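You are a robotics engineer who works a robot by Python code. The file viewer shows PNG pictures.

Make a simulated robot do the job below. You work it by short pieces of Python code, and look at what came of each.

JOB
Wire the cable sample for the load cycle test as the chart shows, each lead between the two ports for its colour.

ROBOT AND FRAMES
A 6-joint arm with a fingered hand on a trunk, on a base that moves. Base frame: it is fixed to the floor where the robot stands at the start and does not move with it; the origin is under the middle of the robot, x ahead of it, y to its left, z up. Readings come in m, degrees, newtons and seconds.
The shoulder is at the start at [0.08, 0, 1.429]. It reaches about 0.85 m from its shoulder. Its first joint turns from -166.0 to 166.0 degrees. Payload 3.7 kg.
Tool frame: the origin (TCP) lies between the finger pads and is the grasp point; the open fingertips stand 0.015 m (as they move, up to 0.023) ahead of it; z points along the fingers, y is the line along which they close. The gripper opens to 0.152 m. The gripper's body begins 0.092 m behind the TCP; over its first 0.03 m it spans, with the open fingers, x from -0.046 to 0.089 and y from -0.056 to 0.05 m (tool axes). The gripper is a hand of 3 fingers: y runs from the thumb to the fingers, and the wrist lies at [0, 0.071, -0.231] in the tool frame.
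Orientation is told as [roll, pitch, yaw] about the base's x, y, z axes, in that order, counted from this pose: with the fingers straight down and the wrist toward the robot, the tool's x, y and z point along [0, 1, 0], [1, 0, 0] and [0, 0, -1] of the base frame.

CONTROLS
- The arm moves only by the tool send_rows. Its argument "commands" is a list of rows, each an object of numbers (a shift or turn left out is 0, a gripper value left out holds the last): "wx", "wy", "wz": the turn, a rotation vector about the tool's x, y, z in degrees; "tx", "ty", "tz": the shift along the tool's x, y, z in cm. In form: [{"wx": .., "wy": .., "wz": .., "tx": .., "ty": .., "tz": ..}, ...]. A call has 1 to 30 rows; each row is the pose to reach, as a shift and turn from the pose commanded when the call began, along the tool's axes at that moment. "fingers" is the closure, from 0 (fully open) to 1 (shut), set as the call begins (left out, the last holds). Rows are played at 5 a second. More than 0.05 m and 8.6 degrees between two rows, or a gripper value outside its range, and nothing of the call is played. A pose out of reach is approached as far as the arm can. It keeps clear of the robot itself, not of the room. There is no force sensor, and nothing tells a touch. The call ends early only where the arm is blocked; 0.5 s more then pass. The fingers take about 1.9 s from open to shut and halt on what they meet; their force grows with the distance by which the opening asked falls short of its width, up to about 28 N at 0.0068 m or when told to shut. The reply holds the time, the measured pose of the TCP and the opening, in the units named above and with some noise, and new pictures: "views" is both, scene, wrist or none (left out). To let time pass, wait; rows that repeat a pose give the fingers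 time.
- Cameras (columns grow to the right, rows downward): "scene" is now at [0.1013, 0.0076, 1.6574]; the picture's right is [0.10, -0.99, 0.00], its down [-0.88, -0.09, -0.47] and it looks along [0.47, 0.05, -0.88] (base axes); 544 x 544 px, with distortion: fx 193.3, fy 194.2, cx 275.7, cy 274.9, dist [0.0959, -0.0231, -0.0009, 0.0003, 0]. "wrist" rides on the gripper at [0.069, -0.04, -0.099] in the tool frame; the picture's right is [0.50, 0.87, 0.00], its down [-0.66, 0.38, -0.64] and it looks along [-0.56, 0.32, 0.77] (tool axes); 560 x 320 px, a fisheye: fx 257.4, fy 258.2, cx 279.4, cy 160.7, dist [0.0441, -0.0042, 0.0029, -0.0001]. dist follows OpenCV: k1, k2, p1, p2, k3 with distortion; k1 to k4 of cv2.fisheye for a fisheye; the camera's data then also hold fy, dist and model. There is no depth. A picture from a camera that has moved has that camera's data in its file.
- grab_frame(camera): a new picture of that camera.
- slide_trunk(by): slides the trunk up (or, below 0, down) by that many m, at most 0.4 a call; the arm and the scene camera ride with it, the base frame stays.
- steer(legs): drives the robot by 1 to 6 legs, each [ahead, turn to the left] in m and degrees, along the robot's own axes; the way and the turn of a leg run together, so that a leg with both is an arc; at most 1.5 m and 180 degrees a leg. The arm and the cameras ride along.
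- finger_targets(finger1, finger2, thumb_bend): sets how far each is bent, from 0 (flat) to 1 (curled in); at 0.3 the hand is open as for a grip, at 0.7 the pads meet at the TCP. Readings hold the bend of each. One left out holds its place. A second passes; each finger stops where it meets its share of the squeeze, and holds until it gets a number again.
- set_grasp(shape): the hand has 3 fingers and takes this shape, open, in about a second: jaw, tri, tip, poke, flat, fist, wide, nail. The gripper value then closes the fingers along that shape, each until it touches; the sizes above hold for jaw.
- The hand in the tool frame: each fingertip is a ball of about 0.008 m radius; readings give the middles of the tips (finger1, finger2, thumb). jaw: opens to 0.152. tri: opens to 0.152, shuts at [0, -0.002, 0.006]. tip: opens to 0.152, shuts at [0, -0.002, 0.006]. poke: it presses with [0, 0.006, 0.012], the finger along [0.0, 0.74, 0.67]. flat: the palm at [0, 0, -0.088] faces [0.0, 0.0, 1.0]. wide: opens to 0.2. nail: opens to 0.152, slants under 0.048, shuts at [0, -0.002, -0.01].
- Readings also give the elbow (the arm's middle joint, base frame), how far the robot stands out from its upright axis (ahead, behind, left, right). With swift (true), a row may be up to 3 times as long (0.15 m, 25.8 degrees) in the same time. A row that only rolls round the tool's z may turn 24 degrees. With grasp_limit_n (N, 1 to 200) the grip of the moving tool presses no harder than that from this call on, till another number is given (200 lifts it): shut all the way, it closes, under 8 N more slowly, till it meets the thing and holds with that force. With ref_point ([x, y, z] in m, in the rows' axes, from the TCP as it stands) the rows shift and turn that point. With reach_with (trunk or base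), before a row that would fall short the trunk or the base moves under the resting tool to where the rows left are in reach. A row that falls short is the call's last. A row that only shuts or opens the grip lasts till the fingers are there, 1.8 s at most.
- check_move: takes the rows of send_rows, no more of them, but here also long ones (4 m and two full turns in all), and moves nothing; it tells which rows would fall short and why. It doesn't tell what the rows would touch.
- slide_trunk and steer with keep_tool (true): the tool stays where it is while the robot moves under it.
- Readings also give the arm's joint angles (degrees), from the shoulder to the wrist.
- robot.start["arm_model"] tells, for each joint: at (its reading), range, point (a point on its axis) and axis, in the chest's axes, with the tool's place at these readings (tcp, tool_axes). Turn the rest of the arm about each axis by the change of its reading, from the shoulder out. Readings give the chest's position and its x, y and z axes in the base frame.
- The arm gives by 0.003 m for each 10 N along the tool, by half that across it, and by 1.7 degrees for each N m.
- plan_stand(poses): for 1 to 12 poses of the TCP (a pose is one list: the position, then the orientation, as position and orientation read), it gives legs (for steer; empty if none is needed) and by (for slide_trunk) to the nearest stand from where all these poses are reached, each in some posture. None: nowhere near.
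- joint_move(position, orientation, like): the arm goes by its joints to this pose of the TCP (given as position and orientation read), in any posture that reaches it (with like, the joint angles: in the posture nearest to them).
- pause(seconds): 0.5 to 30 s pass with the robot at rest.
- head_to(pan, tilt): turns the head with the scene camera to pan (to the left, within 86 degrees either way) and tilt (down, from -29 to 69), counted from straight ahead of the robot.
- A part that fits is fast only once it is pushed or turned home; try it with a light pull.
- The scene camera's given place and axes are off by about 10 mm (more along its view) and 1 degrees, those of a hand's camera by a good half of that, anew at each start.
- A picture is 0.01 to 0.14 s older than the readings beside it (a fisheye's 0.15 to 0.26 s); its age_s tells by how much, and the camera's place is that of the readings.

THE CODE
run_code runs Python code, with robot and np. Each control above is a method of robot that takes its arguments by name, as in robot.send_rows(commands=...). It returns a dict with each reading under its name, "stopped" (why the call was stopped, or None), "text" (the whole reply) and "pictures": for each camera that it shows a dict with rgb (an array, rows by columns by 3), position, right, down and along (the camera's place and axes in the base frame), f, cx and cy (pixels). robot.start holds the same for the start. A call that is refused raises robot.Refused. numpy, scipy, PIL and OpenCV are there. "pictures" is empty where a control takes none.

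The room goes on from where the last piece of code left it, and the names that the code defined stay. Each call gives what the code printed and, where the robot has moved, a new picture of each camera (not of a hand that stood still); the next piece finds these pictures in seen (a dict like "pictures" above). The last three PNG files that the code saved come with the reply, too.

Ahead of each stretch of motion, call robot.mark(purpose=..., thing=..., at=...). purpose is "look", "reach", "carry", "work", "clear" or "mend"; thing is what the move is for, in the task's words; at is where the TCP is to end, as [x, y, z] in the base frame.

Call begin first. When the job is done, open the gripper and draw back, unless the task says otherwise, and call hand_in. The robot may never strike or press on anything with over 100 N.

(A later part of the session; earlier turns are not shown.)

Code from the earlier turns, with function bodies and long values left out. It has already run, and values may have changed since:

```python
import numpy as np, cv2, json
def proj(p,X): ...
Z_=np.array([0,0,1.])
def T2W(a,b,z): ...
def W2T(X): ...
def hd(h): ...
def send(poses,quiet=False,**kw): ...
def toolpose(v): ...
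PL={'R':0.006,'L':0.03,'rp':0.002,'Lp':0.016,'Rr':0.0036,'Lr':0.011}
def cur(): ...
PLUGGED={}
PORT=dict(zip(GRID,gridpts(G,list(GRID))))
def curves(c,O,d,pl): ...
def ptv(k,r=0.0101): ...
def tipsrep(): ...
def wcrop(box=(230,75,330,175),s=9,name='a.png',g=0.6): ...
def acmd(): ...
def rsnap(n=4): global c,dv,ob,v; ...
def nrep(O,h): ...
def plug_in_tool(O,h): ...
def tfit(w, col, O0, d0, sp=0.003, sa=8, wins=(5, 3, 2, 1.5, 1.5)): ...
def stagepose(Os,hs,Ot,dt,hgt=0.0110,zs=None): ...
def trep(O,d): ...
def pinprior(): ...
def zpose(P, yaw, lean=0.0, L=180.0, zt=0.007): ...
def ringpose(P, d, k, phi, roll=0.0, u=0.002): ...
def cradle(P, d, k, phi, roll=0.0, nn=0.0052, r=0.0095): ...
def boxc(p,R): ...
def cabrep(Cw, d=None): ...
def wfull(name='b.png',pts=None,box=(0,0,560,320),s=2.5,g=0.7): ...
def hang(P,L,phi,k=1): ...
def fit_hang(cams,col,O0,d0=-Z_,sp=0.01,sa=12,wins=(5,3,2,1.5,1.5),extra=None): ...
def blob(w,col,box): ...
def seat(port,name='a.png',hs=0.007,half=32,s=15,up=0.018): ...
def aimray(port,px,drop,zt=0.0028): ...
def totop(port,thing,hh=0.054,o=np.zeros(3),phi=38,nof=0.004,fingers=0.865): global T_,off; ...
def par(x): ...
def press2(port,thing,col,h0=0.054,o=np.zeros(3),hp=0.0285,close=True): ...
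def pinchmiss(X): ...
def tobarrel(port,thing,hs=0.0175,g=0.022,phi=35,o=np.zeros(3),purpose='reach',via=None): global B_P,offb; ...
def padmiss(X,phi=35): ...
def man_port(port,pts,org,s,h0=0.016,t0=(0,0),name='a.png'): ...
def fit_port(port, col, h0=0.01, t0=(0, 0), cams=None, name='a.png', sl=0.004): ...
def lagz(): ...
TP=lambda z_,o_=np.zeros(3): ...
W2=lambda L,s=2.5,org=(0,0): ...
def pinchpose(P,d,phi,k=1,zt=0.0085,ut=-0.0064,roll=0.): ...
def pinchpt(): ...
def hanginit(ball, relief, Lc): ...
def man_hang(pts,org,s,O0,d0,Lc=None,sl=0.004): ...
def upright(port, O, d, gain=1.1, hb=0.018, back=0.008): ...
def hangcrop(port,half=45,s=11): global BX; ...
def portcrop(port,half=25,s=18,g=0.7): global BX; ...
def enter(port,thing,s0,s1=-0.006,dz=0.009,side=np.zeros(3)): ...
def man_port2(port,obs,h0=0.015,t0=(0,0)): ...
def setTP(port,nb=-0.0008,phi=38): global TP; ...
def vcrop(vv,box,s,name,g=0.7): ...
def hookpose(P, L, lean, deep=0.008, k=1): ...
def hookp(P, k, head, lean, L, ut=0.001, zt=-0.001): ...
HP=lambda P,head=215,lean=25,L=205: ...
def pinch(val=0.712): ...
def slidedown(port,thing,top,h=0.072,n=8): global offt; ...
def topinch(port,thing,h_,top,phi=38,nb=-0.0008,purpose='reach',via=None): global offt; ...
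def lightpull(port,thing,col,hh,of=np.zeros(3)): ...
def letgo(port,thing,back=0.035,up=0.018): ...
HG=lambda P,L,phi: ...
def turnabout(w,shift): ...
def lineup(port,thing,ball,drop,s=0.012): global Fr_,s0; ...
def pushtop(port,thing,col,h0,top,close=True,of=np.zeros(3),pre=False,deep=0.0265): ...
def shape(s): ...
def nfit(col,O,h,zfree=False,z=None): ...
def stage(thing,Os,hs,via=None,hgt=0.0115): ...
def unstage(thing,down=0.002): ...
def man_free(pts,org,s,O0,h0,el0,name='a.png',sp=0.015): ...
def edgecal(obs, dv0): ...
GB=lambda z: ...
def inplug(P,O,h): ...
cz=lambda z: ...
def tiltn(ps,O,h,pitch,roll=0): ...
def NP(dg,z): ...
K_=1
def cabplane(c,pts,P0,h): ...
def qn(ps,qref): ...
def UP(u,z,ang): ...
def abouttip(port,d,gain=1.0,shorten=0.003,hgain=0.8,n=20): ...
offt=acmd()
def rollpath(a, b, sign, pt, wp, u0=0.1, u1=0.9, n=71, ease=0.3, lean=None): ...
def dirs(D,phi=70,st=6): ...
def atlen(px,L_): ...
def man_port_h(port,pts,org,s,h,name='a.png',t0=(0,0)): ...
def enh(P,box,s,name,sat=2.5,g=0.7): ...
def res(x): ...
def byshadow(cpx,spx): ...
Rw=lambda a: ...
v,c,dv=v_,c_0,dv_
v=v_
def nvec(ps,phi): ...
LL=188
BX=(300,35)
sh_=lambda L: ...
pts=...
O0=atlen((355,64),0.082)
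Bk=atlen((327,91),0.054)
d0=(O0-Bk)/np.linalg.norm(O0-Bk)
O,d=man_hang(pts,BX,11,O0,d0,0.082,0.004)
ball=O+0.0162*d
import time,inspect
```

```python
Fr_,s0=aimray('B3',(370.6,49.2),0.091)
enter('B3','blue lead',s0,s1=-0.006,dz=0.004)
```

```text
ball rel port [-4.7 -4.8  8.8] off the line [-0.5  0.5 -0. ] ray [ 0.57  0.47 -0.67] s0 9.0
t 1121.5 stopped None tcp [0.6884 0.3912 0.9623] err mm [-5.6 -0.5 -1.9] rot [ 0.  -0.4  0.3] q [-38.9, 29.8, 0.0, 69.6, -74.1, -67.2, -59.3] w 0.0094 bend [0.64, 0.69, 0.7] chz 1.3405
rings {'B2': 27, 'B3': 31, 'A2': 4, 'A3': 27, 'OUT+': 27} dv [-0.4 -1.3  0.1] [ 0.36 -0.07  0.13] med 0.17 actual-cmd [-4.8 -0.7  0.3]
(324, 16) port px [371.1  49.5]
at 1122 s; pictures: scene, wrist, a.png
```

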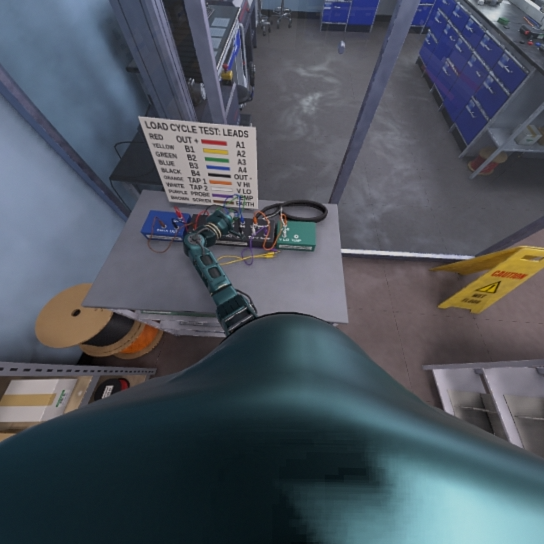

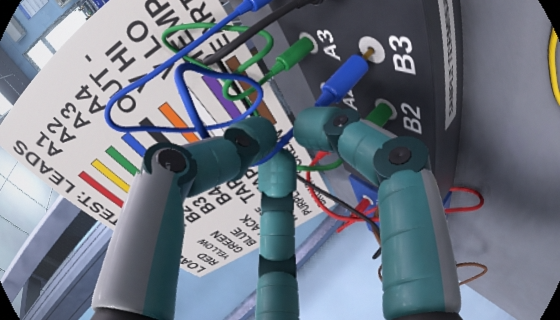

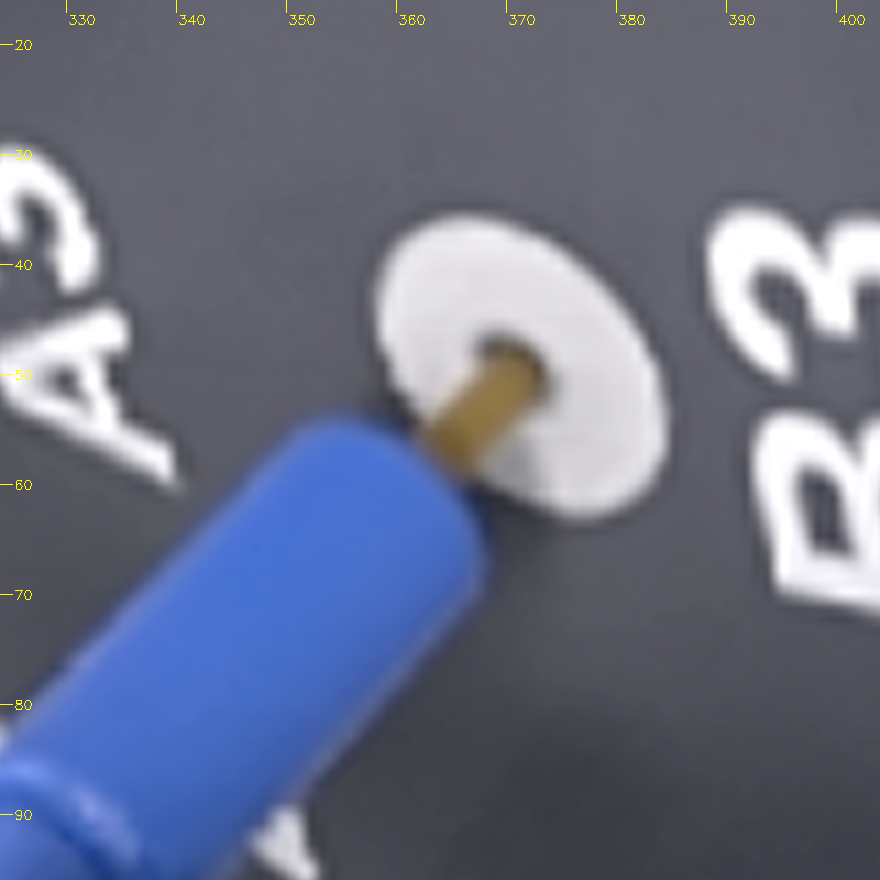

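```python
print(list(curves(c,PORT['B3']+0.014*Z_,-Z_,PL).keys()))
```

```text
['side', 'front', 'back', 'pin', 'apex', 'rel']
at 1122 s; pictures: none, as the robot has not moved
```

```python
O,d=man_port('B3',{'side':[(250,470),(150,575),(30,715),(440,640),(350,730),(240,850)],'front':[(310,420),(360,413),(410,432),(465,495),(487,550)],'back':[(20,765),(80,790),(130,850)],'pin':[(440,405),(470,370),(490,455),(520,418)]},BX,11)
print(W2T(O-PORT['B3'])*1000,W2T(d)); print('pinch rel port',W2T(pinchpt()-PORT['B3'])*1000)
wfull('b.png')
```

```text
manfit [12.8  3.7  7.5 -0.6 -0.1] sd [0.6 1.  0.9 0.4 0.1] rms 0.57
[ 0.3267  1.2891 12.6287] [-0.0636 -0.1298 -0.9895]
pinch rel port [ 1.8917  4.7756 90.7148]
at 1122 s; pictures: a.png, b.png
```

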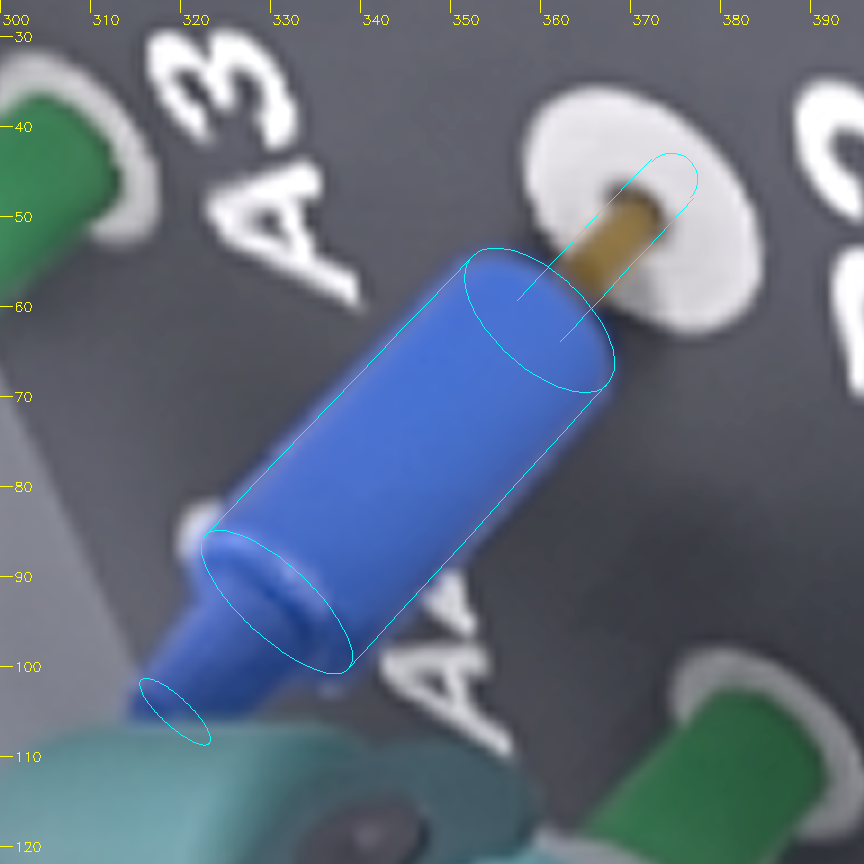

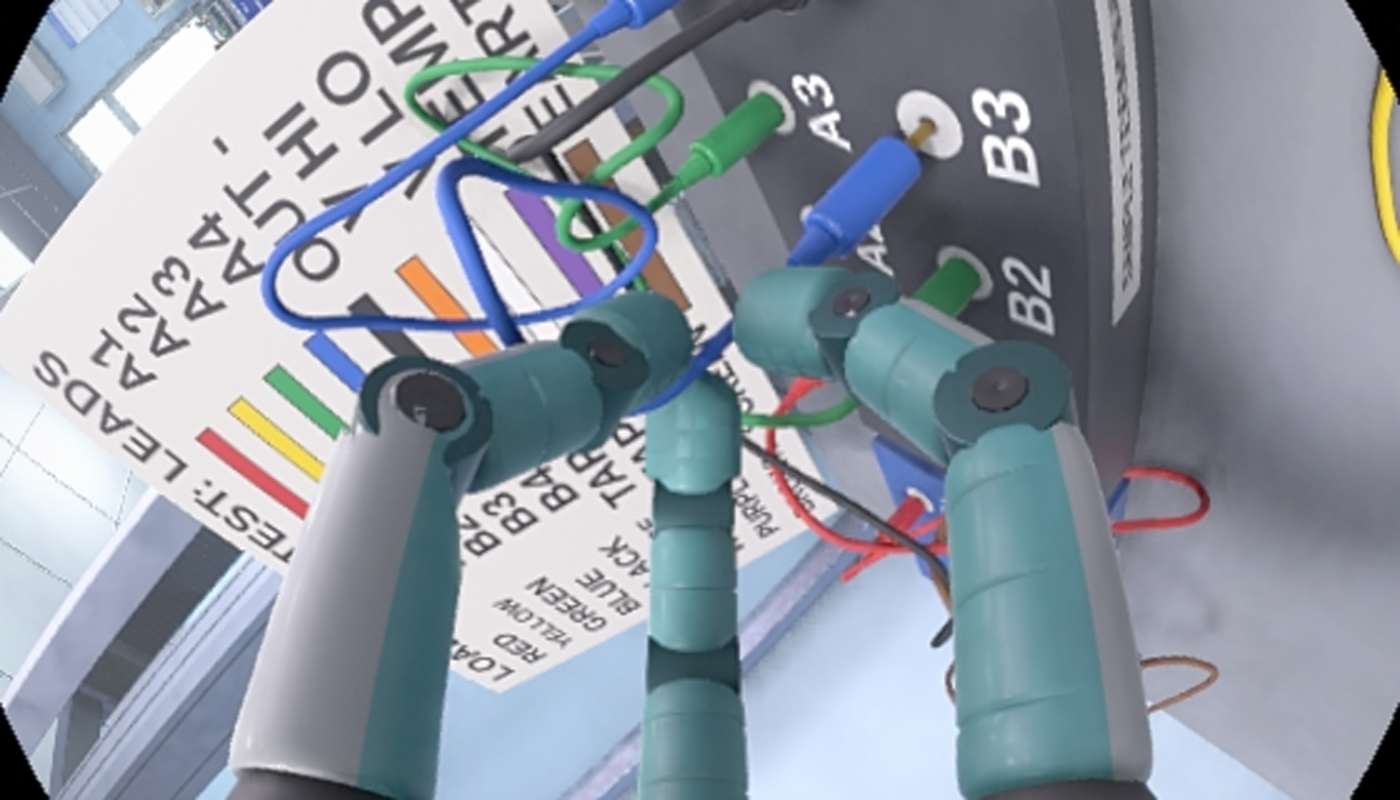

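```python
top=T2W(0.0025,0.005,0)
slidedown('B3','blue lead',top,h=0.072); wfull('b.png')
```

```text
q end [-37.  38.   0.  63. -61. -73. -75.] margin 42.2 min|q6| 67.0 {'table': (98, 0, 9), 'box': (45, 0, 9), 'chart': (106, 12, 2), 'plugs': (31, 6, 9)}
t 1124.0 stopped None tcp [0.6892 0.3933 0.9454] err mm [-4.6  1.5 -1.7] rot [ 0.3 -0.2  0.3] q [-36.8, 36.9, 0.0, 64.6, -60.2, -72.9, -75.3] w 0.0204 bend [0.65, 0.64, 0.65] chz 1.3405
rings {'SCREEN': 18, 'B3': 28, 'A1': 13, 'A2': 13, 'A3': 26, 'A4': 17, 'EARTH': 5, 'OUT+': 28} dv [-0.2 -1.6  0.3] [0.39 0.   0.15] med 0.14 actual-cmd [-4.1  0.3  0.8]
(277, 27) port px [327.8  65.1]
at 1124 s; pictures: scene, wrist, a.png, b.png
```

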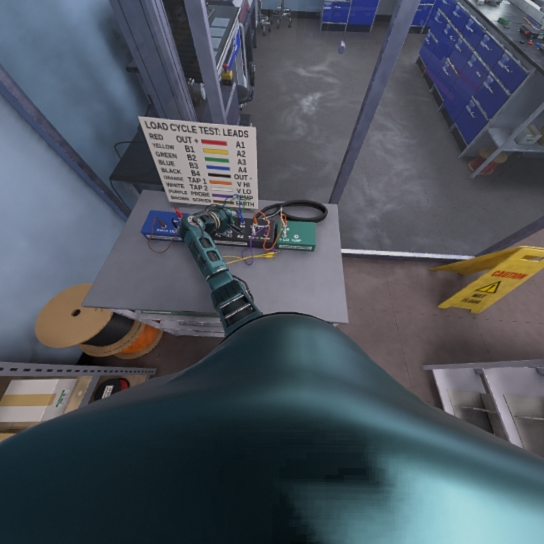

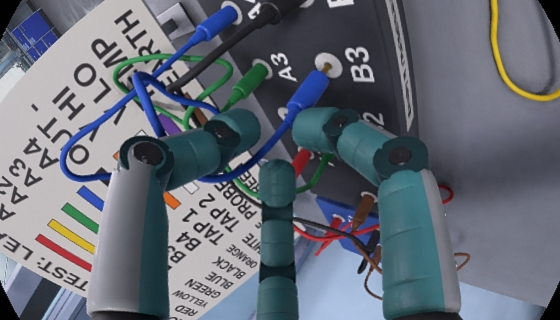

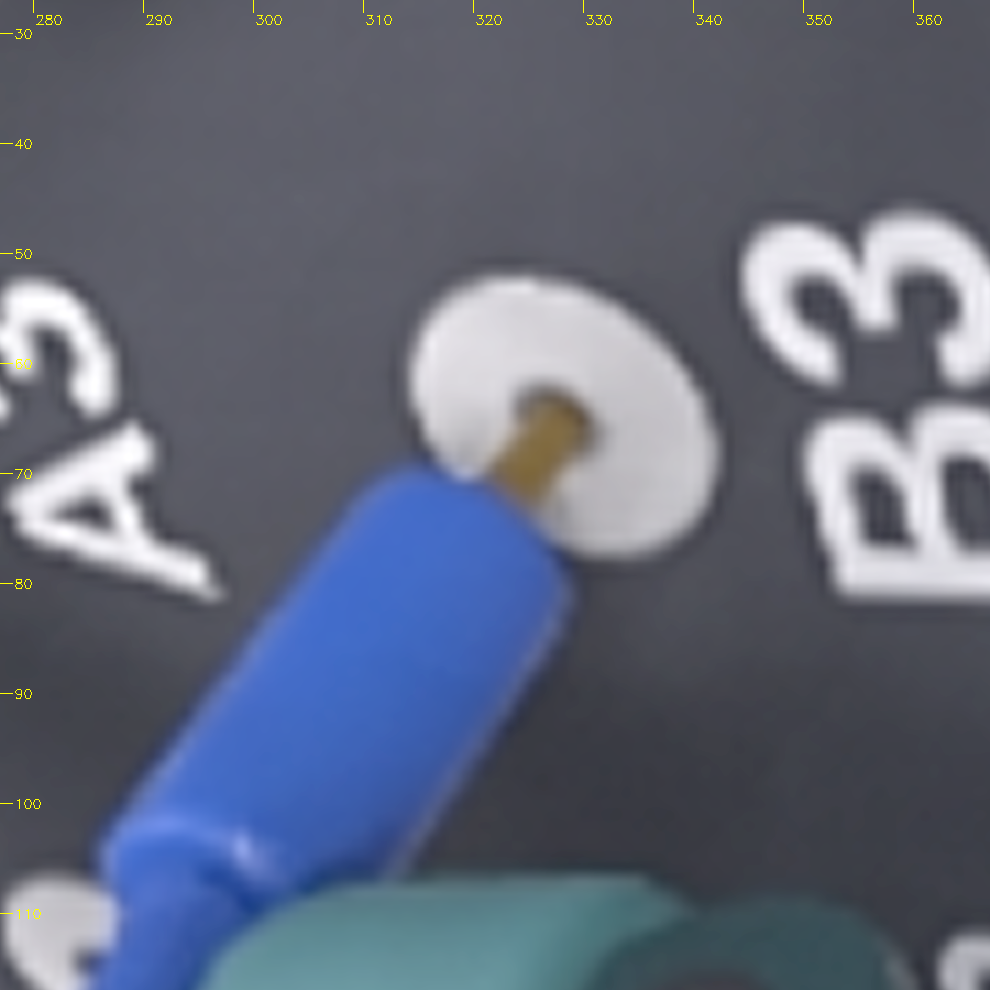

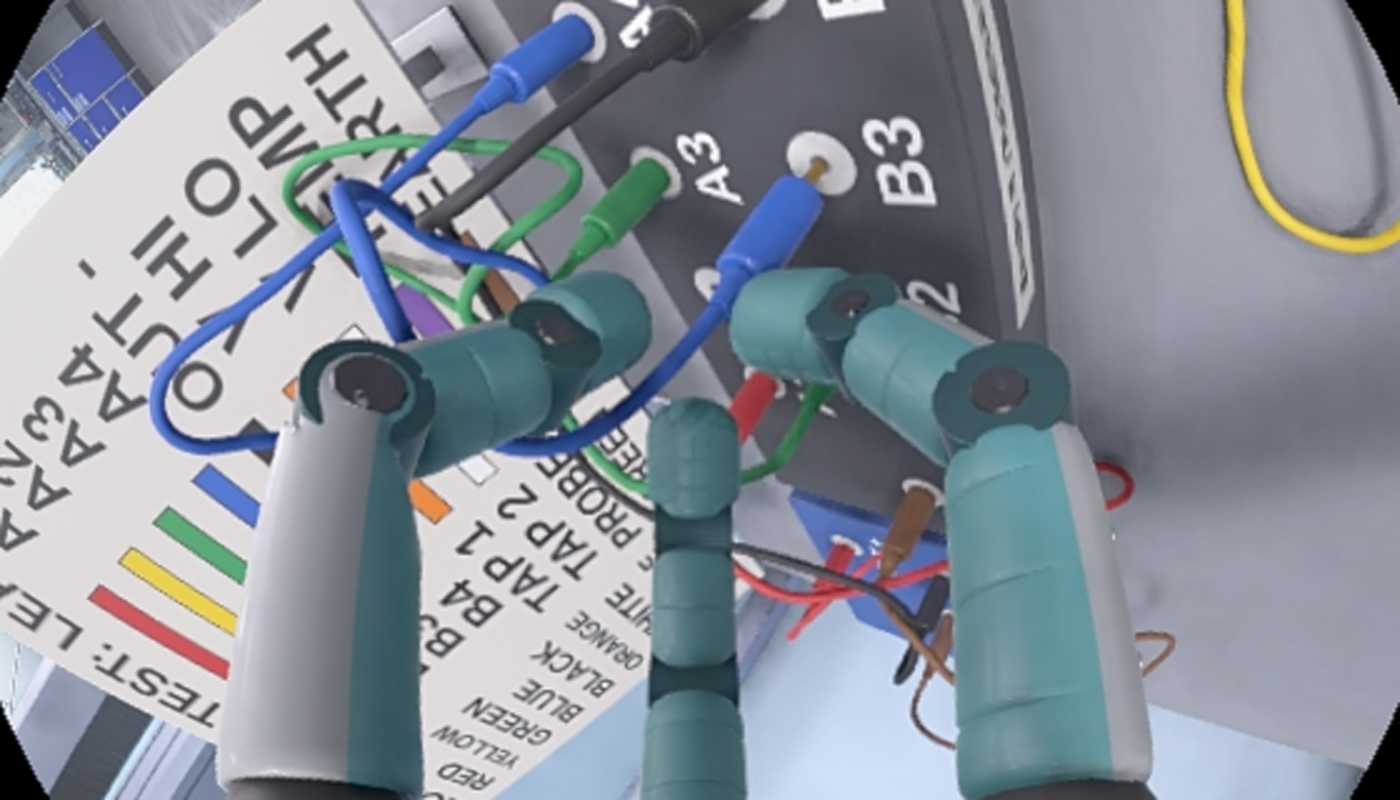

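```python
O,d=man_port('B3',{'side':[(330,525),(230,665),(130,805),(545,645),(470,760),(410,855)],'front':[(385,472),(420,463),(470,482),(545,535),(575,590)],'back':[(125,830),(170,818),(230,835),(280,875)],'pin':[(495,455),(520,420),(555,490),(575,460)]},BX,11,h0=0.013,t0=(3,7))
print(W2T(O-PORT['B3'])*1000,W2T(d)); X=O-0.0415*d; print('cable just over the relief',W2T(X-PORT['B3'])*1000)
```

```text
manfit [13.5  0.7  3.  -0.6 -0. ] sd [0.6 0.7 0.6 0.4 0.2] rms 0.54
[-0.3016  0.4107 13.5092] [-0.0129 -0.0527 -0.9985]
cable just over the relief [ 0.2349  2.5958 54.9482]
at 1124 s; pictures: a.png
```

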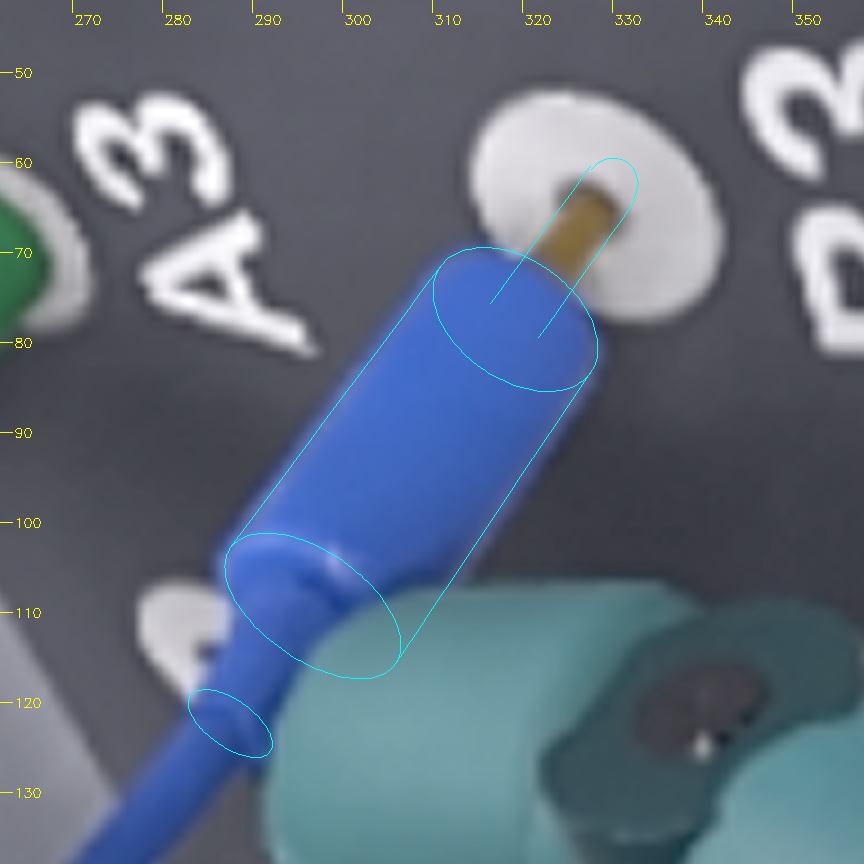

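```python
top=T2W(0.0,0.0018,0); h_=0.0548
topinch('B3','blue lead',h_,top); wfull('b.png')
```

```text
q end [-36.  36.   0.  58. -63. -69. -69.] margin 42.2 min|q6| 69.0 {'table': (60, 0, 80), 'box': (7, 0, 80), 'chart': (106, 14, 0), 'plugs': (8, 8, 80)}
t 1125.2 stopped None tcp [0.6849 0.388  0.9286] err mm [-4.9  0.4 -1.3] rot [ 0.3 -0.2  0.3] q [-36.7, 35.4, 0.0, 63.5, -60.9, -71.5, -73.1] w 0.0204 bend [0.65, 0.64, 0.65] chz 1.3405
rings {'SCREEN': 27, 'B1': 36, 'B3': 30, 'B4': 16, 'A1': 18, 'A2': 8, 'A3': 26, 'A4': 26, 'OUT-': 16, 'EARTH': 19, 'OUT+': 20} dv [ 0.6 -1.4  0.7] [ 0.27 -0.2   0.16] med 0.16 actual-cmd [-4.2 -0.2  0.5]
offset error [-0.1 -0.5 -1.5]
point from the pads (side,n,down) mm [-0.3 -1.  -1.5] px of pads [266.9 152.1] px of point [264.4 154.5]
at 1125 s; pictures: scene, wrist, a.png, b.png
```

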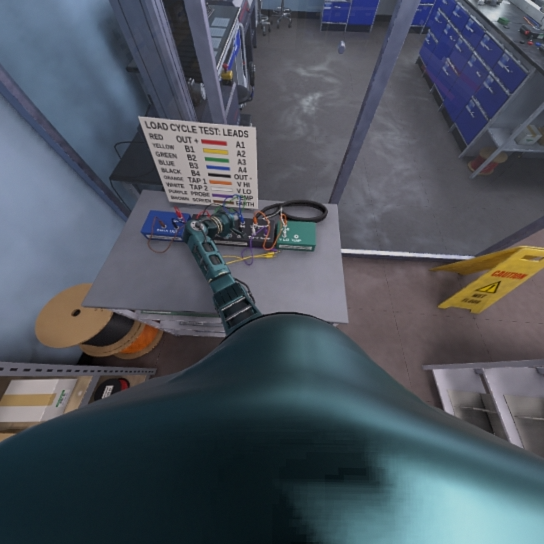

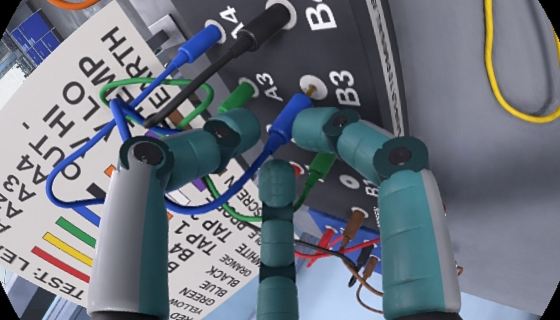

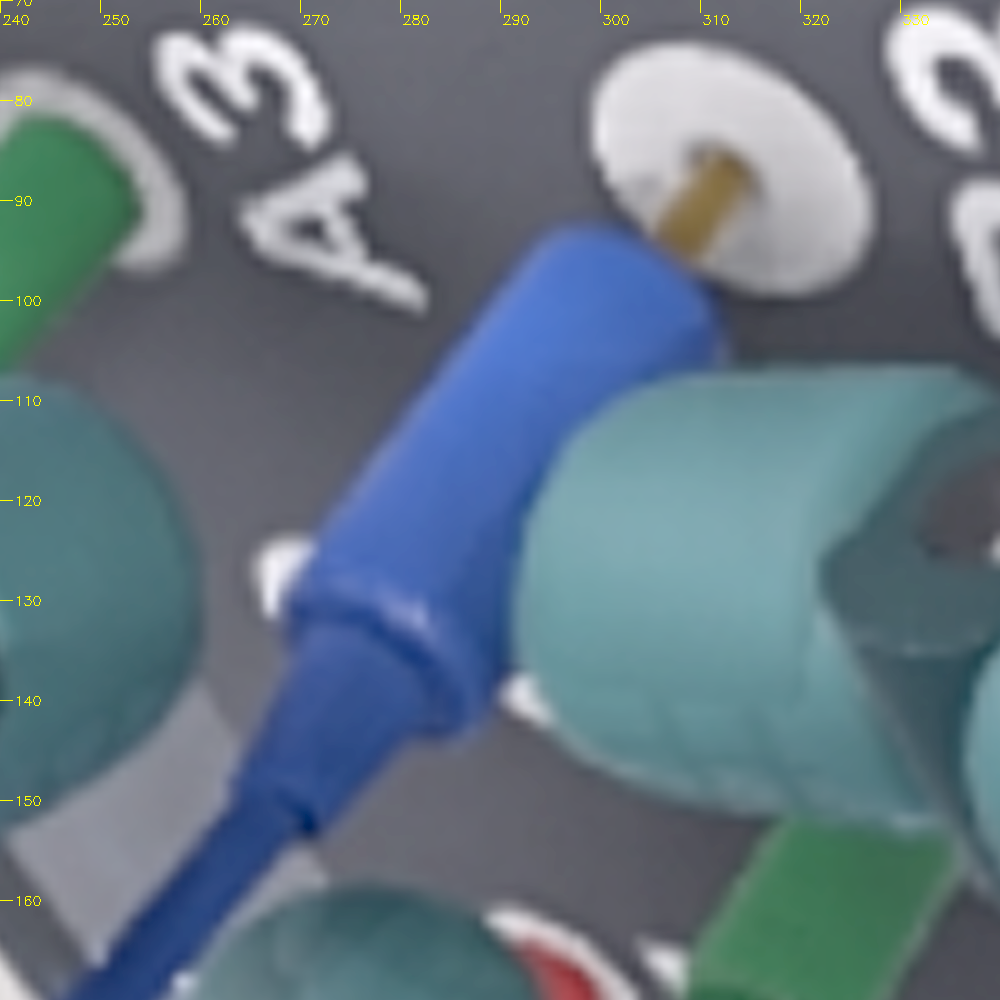

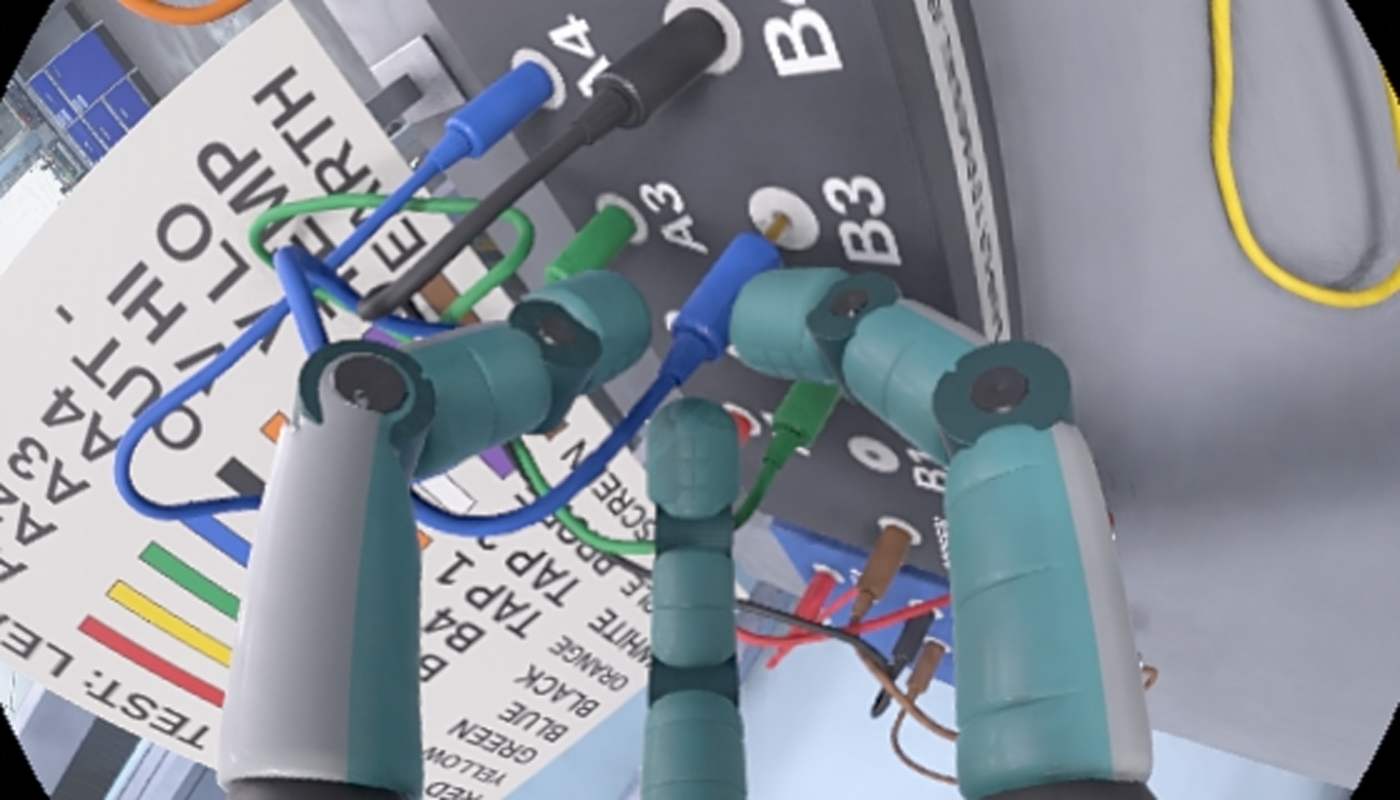

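```python
O,d=man_port('B3',{'side':[(510,275),(420,395),(310,545)],'front':[(560,232),(600,224),(650,240),(705,285),(725,335)],'back':[(288,610),(330,585),(380,595),(440,640),(465,730)],'pin':[(665,208),(690,175),(715,238),(740,205)],'rel':[(232,795),(260,785),(295,800),(315,828)]},(240,70),10,h0=0.0135,t0=(1,3))
print(W2T(O-PORT['B3'])*1000,W2T(d)); X=O-0.0415*d; print('cable just over the relief',W2T(X-PORT['B3'])*1000); pinchmiss(X); print(W2T(offt)*1000)
```

```text
manfit [12.9  2.1  3.4 -1.  -0.2] sd [0.4 0.7 0.7 0.3 0.1] rms 0.64
[-0.2911  0.1001 12.9171] [-0.0372 -0.0595 -0.9975]
cable just over the relief [ 1.2546  2.5703 54.3147]
point from the pads (side,n,down) mm [-0.9 -2.3 -1. ] px of pads [266.9 152.1] px of point [263.9 154.3]
[-4.2402 -0.2245  2.    ]
at 1125 s; pictures: a.png
```

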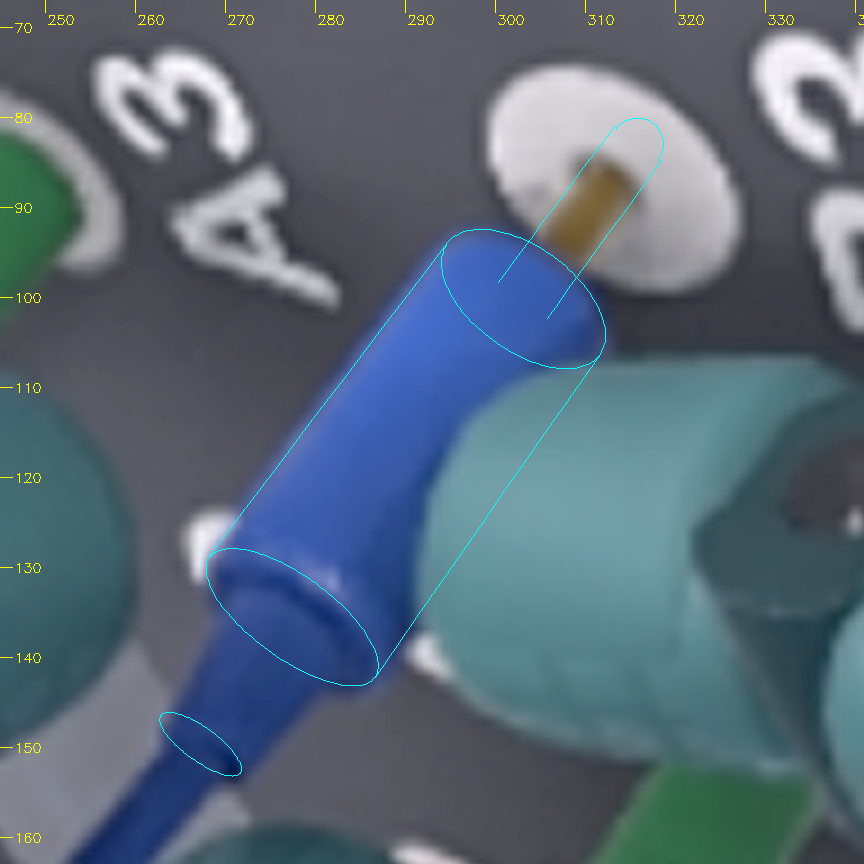

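```python
top=T2W(0.0008,0.0022,0); offt[2]=0.0025; setTP('B3',-0.0008,38); h_=0.0552
print(pushtop('B3','blue lead','blue',h_,top,pre=True)); print(PLUGGED)
```

```text
t 1127.0 stopped None tcp [0.6867 0.3898 0.9293] err mm [-4.1  1.4 -0.5] rot [ 0.4 -0.2  0.4] q [-36.7, 35.9, 0.0, 62.8, -61.0, -71.4, -72.7] w 0.0088 bend [0.64, 0.7, 0.7] chz 1.3405
tips r,z [(0.0195, 0.0064), (0.0075, 0.0071), (0.007, 0.0059)]
tips [[16.8, 9.9, 6.4], [-6.7, 3.4, 7.1], [-0.3, -7.0, 5.9]] gap 12.3
pinch not as expected
rings {'SCREEN': 27, 'B1': 36, 'B3': 29, 'B4': 14, 'A1': 15, 'A3': 27, 'A4': 26, 'OUT-': 15, 'EARTH': 17, 'OUT+': 25} dv [-0.6 -0.5  0.1] [ 0.29 -0.1   0.13] med 0.15 actual-cmd [-4.   0.3  1. ]
False
{'OUT+': 'red', 'A1': 'red', 'SCREEN': 'brown', 'OUT-': 'black', 'EARTH': 'brown', 'A3': 'green', 'B2': 'green', 'B4': 'black', 'VLO': 'white', 'TAP1': 'orange', 'VHI': 'orange', 'TAP2': 'white', 'PROBE': 'purple', 'A4': 'blue'}
at 1127 s; pictures: scene, wrist, a.png
```

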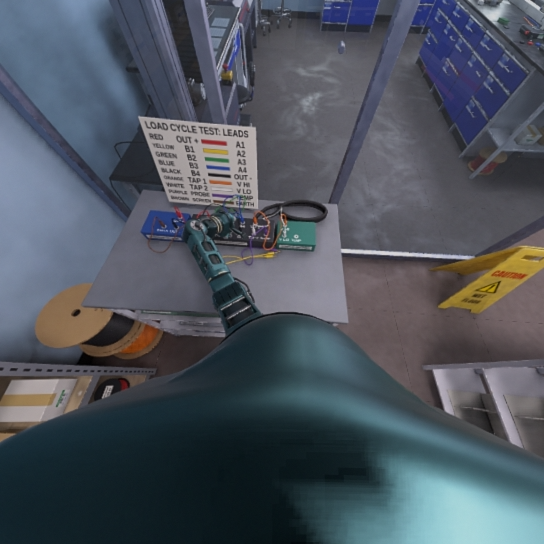

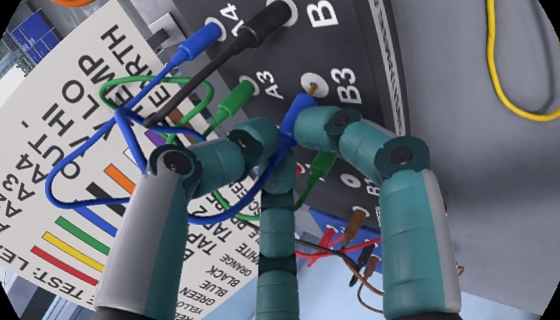

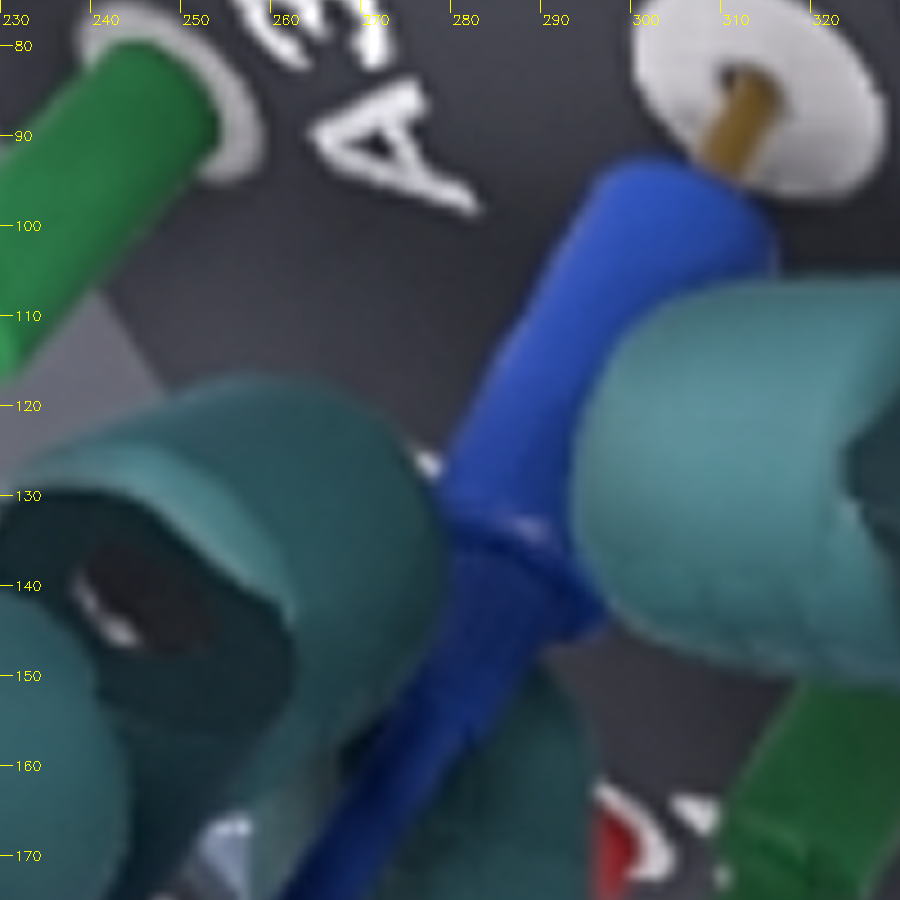

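```python
top=top+0.0022*hd(LL)
tg=TP(h_,top); robot.mark(purpose='mend',thing='top of blue lead',at=tg[0].tolist())
send([cur()]+[tg]*4,fingers=0.865); rsnap(5); pinchmiss(PORT['B3']+h_*Z_+top); wcrop((240,70,340,170),10,'a.png')
```

```text
t 1128.1 stopped None tcp [0.6839 0.3892 0.9274] err mm [-4.6  1.1 -2.4] rot [ 0.3 -0.1  0.3] q [-36.8, 35.4, 0.0, 63.4, -61.0, -71.6, -72.8] w 0.0209 bend [0.64, 0.65, 0.64] chz 1.3405
rings {'SCREEN': 26, 'B1': 36, 'B3': 30, 'B4': 16, 'A1': 19, 'A3': 27, 'A4': 26, 'OUT-': 14, 'EARTH': 20, 'OUT+': 22} dv [-0.7 -0.4 -0.2] [ 0.23 -0.06  0.24] med 0.15 actual-cmd [-4.3  0.4 -0.4]
point from the pads (side,n,down) mm [ 0.8 -0.7 -2.9] px of pads [266.9 152.1] px of point [262.1 155.1]
at 1128 s; pictures: scene, wrist, a.png
```

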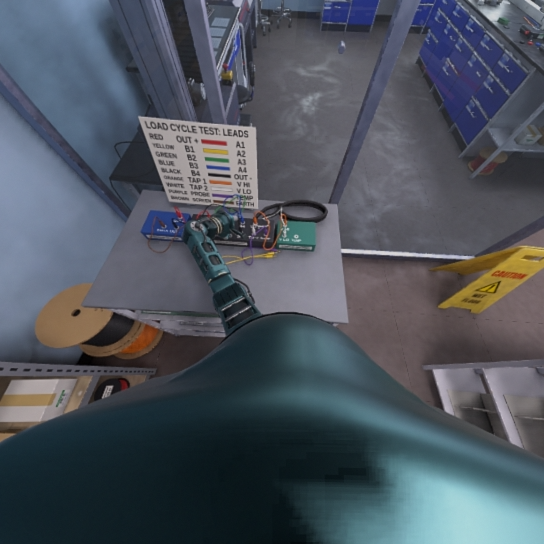

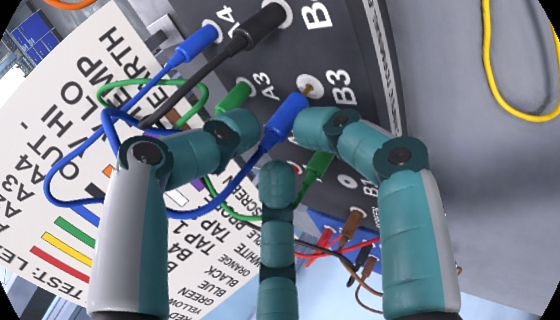

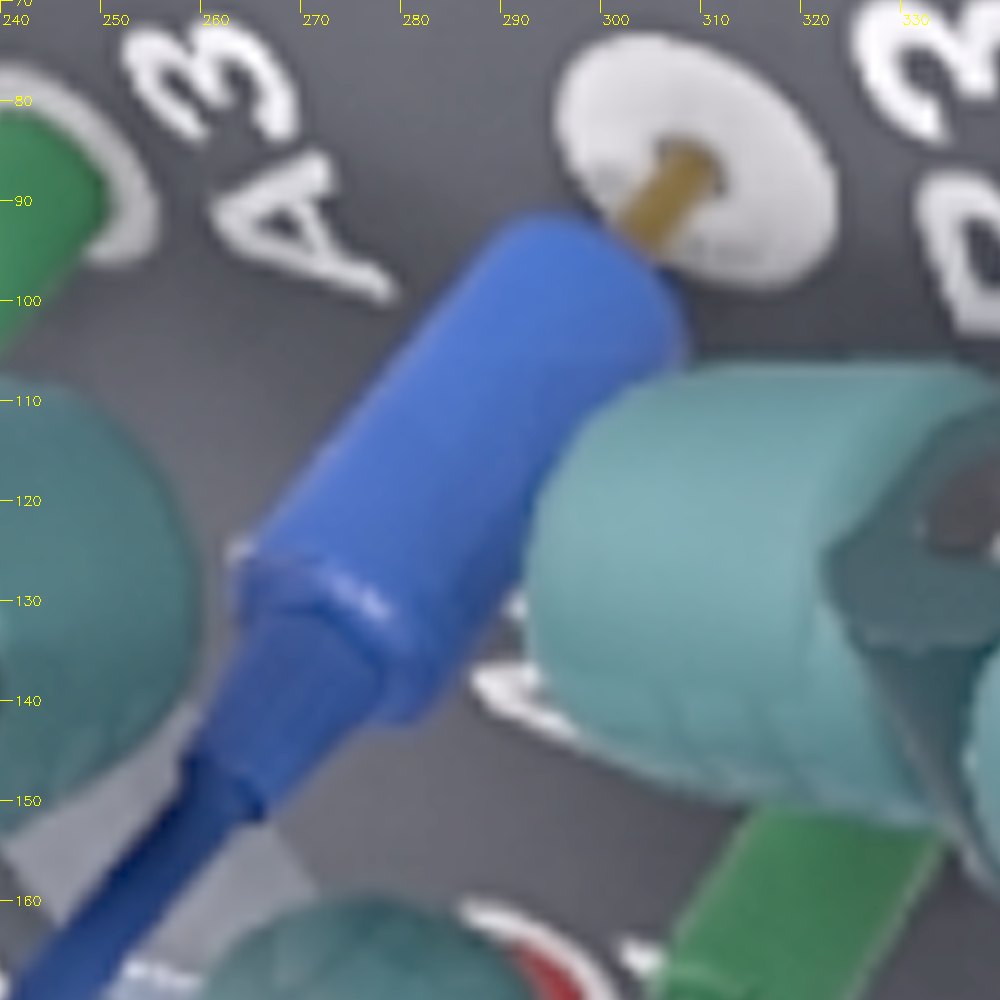

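```python
O,d=man_port('B3',{'side':[(470,262),(370,385),(270,515),(490,615),(455,675)],'front':[(510,220),(550,212),(600,228),(660,275),(685,325)],'back':[(238,585),(280,560),(330,570),(395,620),(425,705)],'pin':[(628,203),(655,168),(678,232),(703,198)],'rel':[(182,770),(210,757),(245,778),(265,815)]},(240,70),10,h0=0.0135,t0=(1,3))
print(W2T(O-PORT['B3'])*1000,W2T(d)); X=O-0.0415*d; print('cable just over the relief',W2T(X-PORT['B3'])*1000); e,Fr=pinchmiss(X)
p,R=toolpose(v); P=p+dv[:3]+R@ptv(K_,0.0105)
for i,nm in enumerate(('side','n','down')): print(nm,(proj(c,P+0.001*Fr[:,i])-proj(c,P))[0].round(2))
print('view dir in (side,n,down)',((P-c['position'])/np.linalg.norm(P-c['position'])@Fr).round(2))
```

```text
manfit [13.8  0.2  0.7 -0.9 -0.4] sd [0.4 0.7 0.6 0.3 0.1] rms 0.58
[-0.5655 -0.5756 13.8238] [-0.0035 -0.0123 -0.9999]
cable just over the relief [-0.4202 -0.0641 55.3204]
point from the pads (side,n,down) mm [ 2.9 -1.4 -3. ] px of pads [266.9 152.1] px of point [259.  152.5]
side [-1.01 -1.31]
n [1.25 0.14]
down [ 1.06 -1.4 ]
view dir in (side,n,down) [-0.51 -0.76  0.4 ]
at 1128 s; pictures: a.png
```

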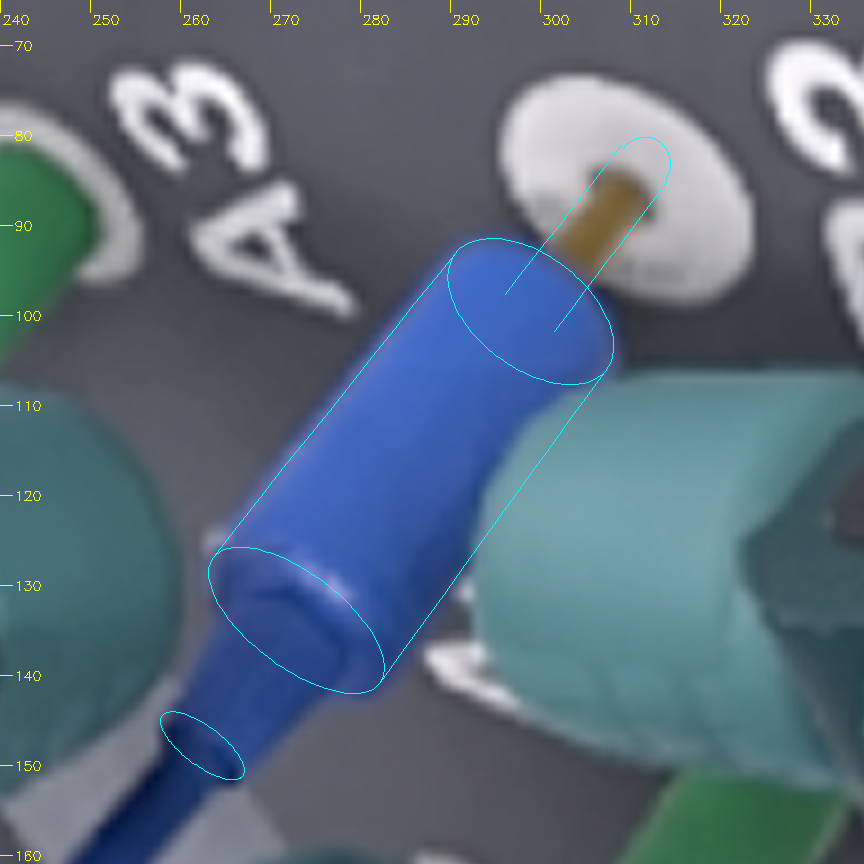

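```python
mv=Fr@np.array([0.0029,0.0006,-0.001]); print(W2T(mv)*1000)
top=top+np.r_[mv[:2],0]; h_=h_+0.001; tg=TP(h_,top); robot.mark(purpose='mend',thing='top of blue lead',at=tg[0].tolist())
send([tg]*3); rsnap(5); print(W2T(top)*1000); pinchmiss(X); wcrop((240,70,340,170),10,'a.png')
```

```text
[-0.1646 -2.9674  0.9683]
t 1128.8 stopped None tcp [0.6834 0.3866 0.9292] err mm [-5.   1.4 -1.6] rot [ 0.3 -0.1  0.3] q [-36.6, 34.9, 0.0, 64.7, -60.7, -71.8, -73.7] w 0.0209 bend [0.64, 0.65, 0.64] chz 1.3405
rings {'SCREEN': 27, 'B1': 36, 'B3': 30, 'B4': 19, 'A1': 21, 'A2': 4, 'A3': 27, 'A4': 26, 'OUT-': 10, 'EARTH': 16, 'OUT+': 25} dv [ 0.2 -1.3  0.4] [ 0.23 -0.18  0.12] med 0.16 actual-cmd [-4.6  0.6  0.9]
[-1.5432 -1.0736  0.    ]
point from the pads (side,n,down) mm [ 0.2 -2.3 -0.7] px of pads [266.9 152.1] px of point [263.2 152.5]
at 1129 s; pictures: scene, wrist, a.png
```

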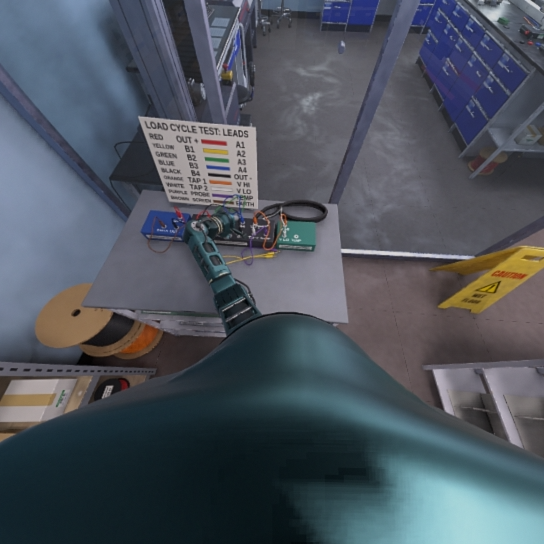

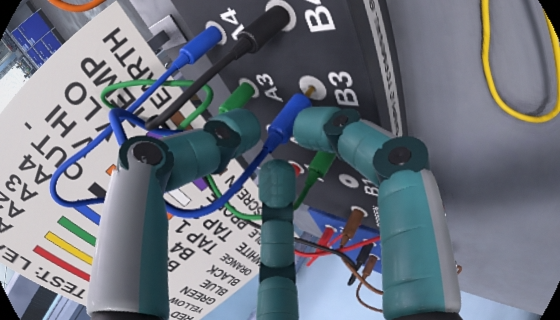

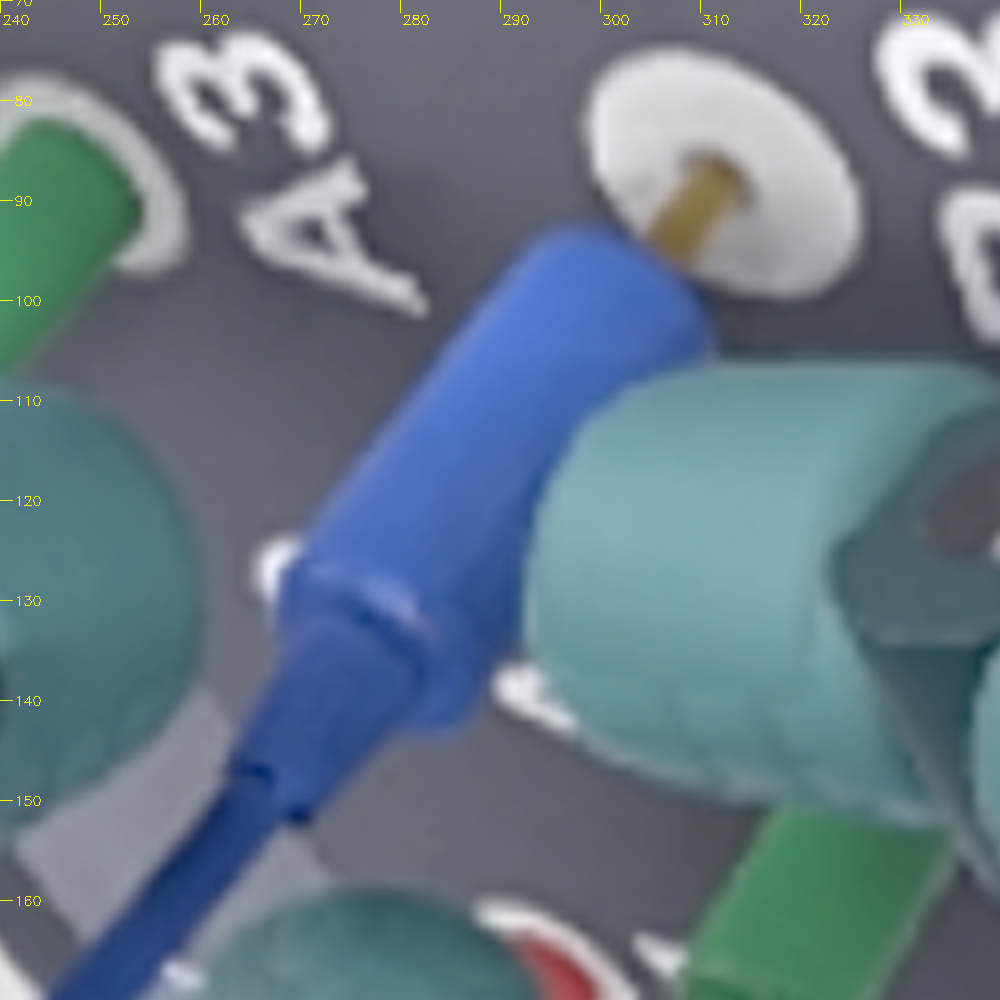

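```python
top=top+0.0007*hd(LL); robot.mark(purpose='work',thing='press blue lead home',at=TP(0.030)[0].tolist()); send([TP(h_,top)]*2,quiet=True)
print(pushtop('B3','blue lead','blue',h_,top,pre=False)); print(PLUGGED)
```

```text
t 1130.6 stopped None tcp [0.6834 0.3852 0.9306] err mm [-4.3  0.2 -0.2] rot [ 0.4 -0.2  0.4] q [-36.6, 34.6, 0.0, 65.3, -60.6, -71.9, -73.9] w 0.0093 bend [0.64, 0.69, 0.69] chz 1.3404
tips r,z [(0.0182, 0.0063), (0.0109, 0.0075), (0.0096, 0.0059)]
tips [[15.7, 9.2, 6.3], [-9.5, 5.4, 7.5], [0.7, -9.6, 5.9]] gap 18.2
t 1133.1 stopped None tcp [0.6864 0.3889 0.9094] err mm [-2.8  2.7 -1.2] rot [ 0.4 -0.2  0.4] q [-36.5, 35.6, 0.0, 59.1, -62.1, -69.3, -69.1] w 0.0118 bend [0.63, 0.7, 0.69] chz 1.3403
tips [[18.6, 10.4, 7.0], [-7.6, 4.0, 5.4], [0.8, -10.6, 6.6]] gap 16.9
lag -1.0
t 1134.6 stopped None tcp [0.6866 0.3882 0.9008] err mm [-1.3  2.2 -0.3] rot [ 0.4 -0.4  0.4] q [-36.6, 35.4, 0.0, 57.4, -63.1, -68.5, -67.1] w 0.0107 bend [0.64, 0.69, 0.7] chz 1.3394
tips [[15.7, 9.5, 5.9], [-9.1, 4.8, 6.3], [0.1, -9.7, 7.0]] gap 17.2
lag -0.1
rings {'SCREEN': 27, 'B1': 36, 'B2': 26, 'B3': 17, 'B4': 27, 'A3': 18, 'A4': 24, 'OUT-': 5, 'EARTH': 6, 'OUT+': 13} dv [-0.  -0.6  0.6] [ 0.27 -0.07  0.23] med 0.16 actual-cmd [-2.3  0.5  1.7]
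tip centres rel port [[-22.7, -2.3, 13.7], [-5.2, 8.6, 28.3], [-2.8, -8.4, 27.2]] pair mid [-4.   0.1 27.8]
height not as at home 0.027775170493893442
False
{'OUT+': 'red', 'A1': 'red', 'SCREEN': 'brown', 'OUT-': 'black', 'EARTH': 'brown', 'A3': 'green', 'B2': 'green', 'B4': 'black', 'VLO': 'white', 'TAP1': 'orange', 'VHI': 'orange', 'TAP2': 'white', 'PROBE': 'purple', 'A4': 'blue'}
at 1135 s; pictures: scene, wrist, a.png, b.png
```

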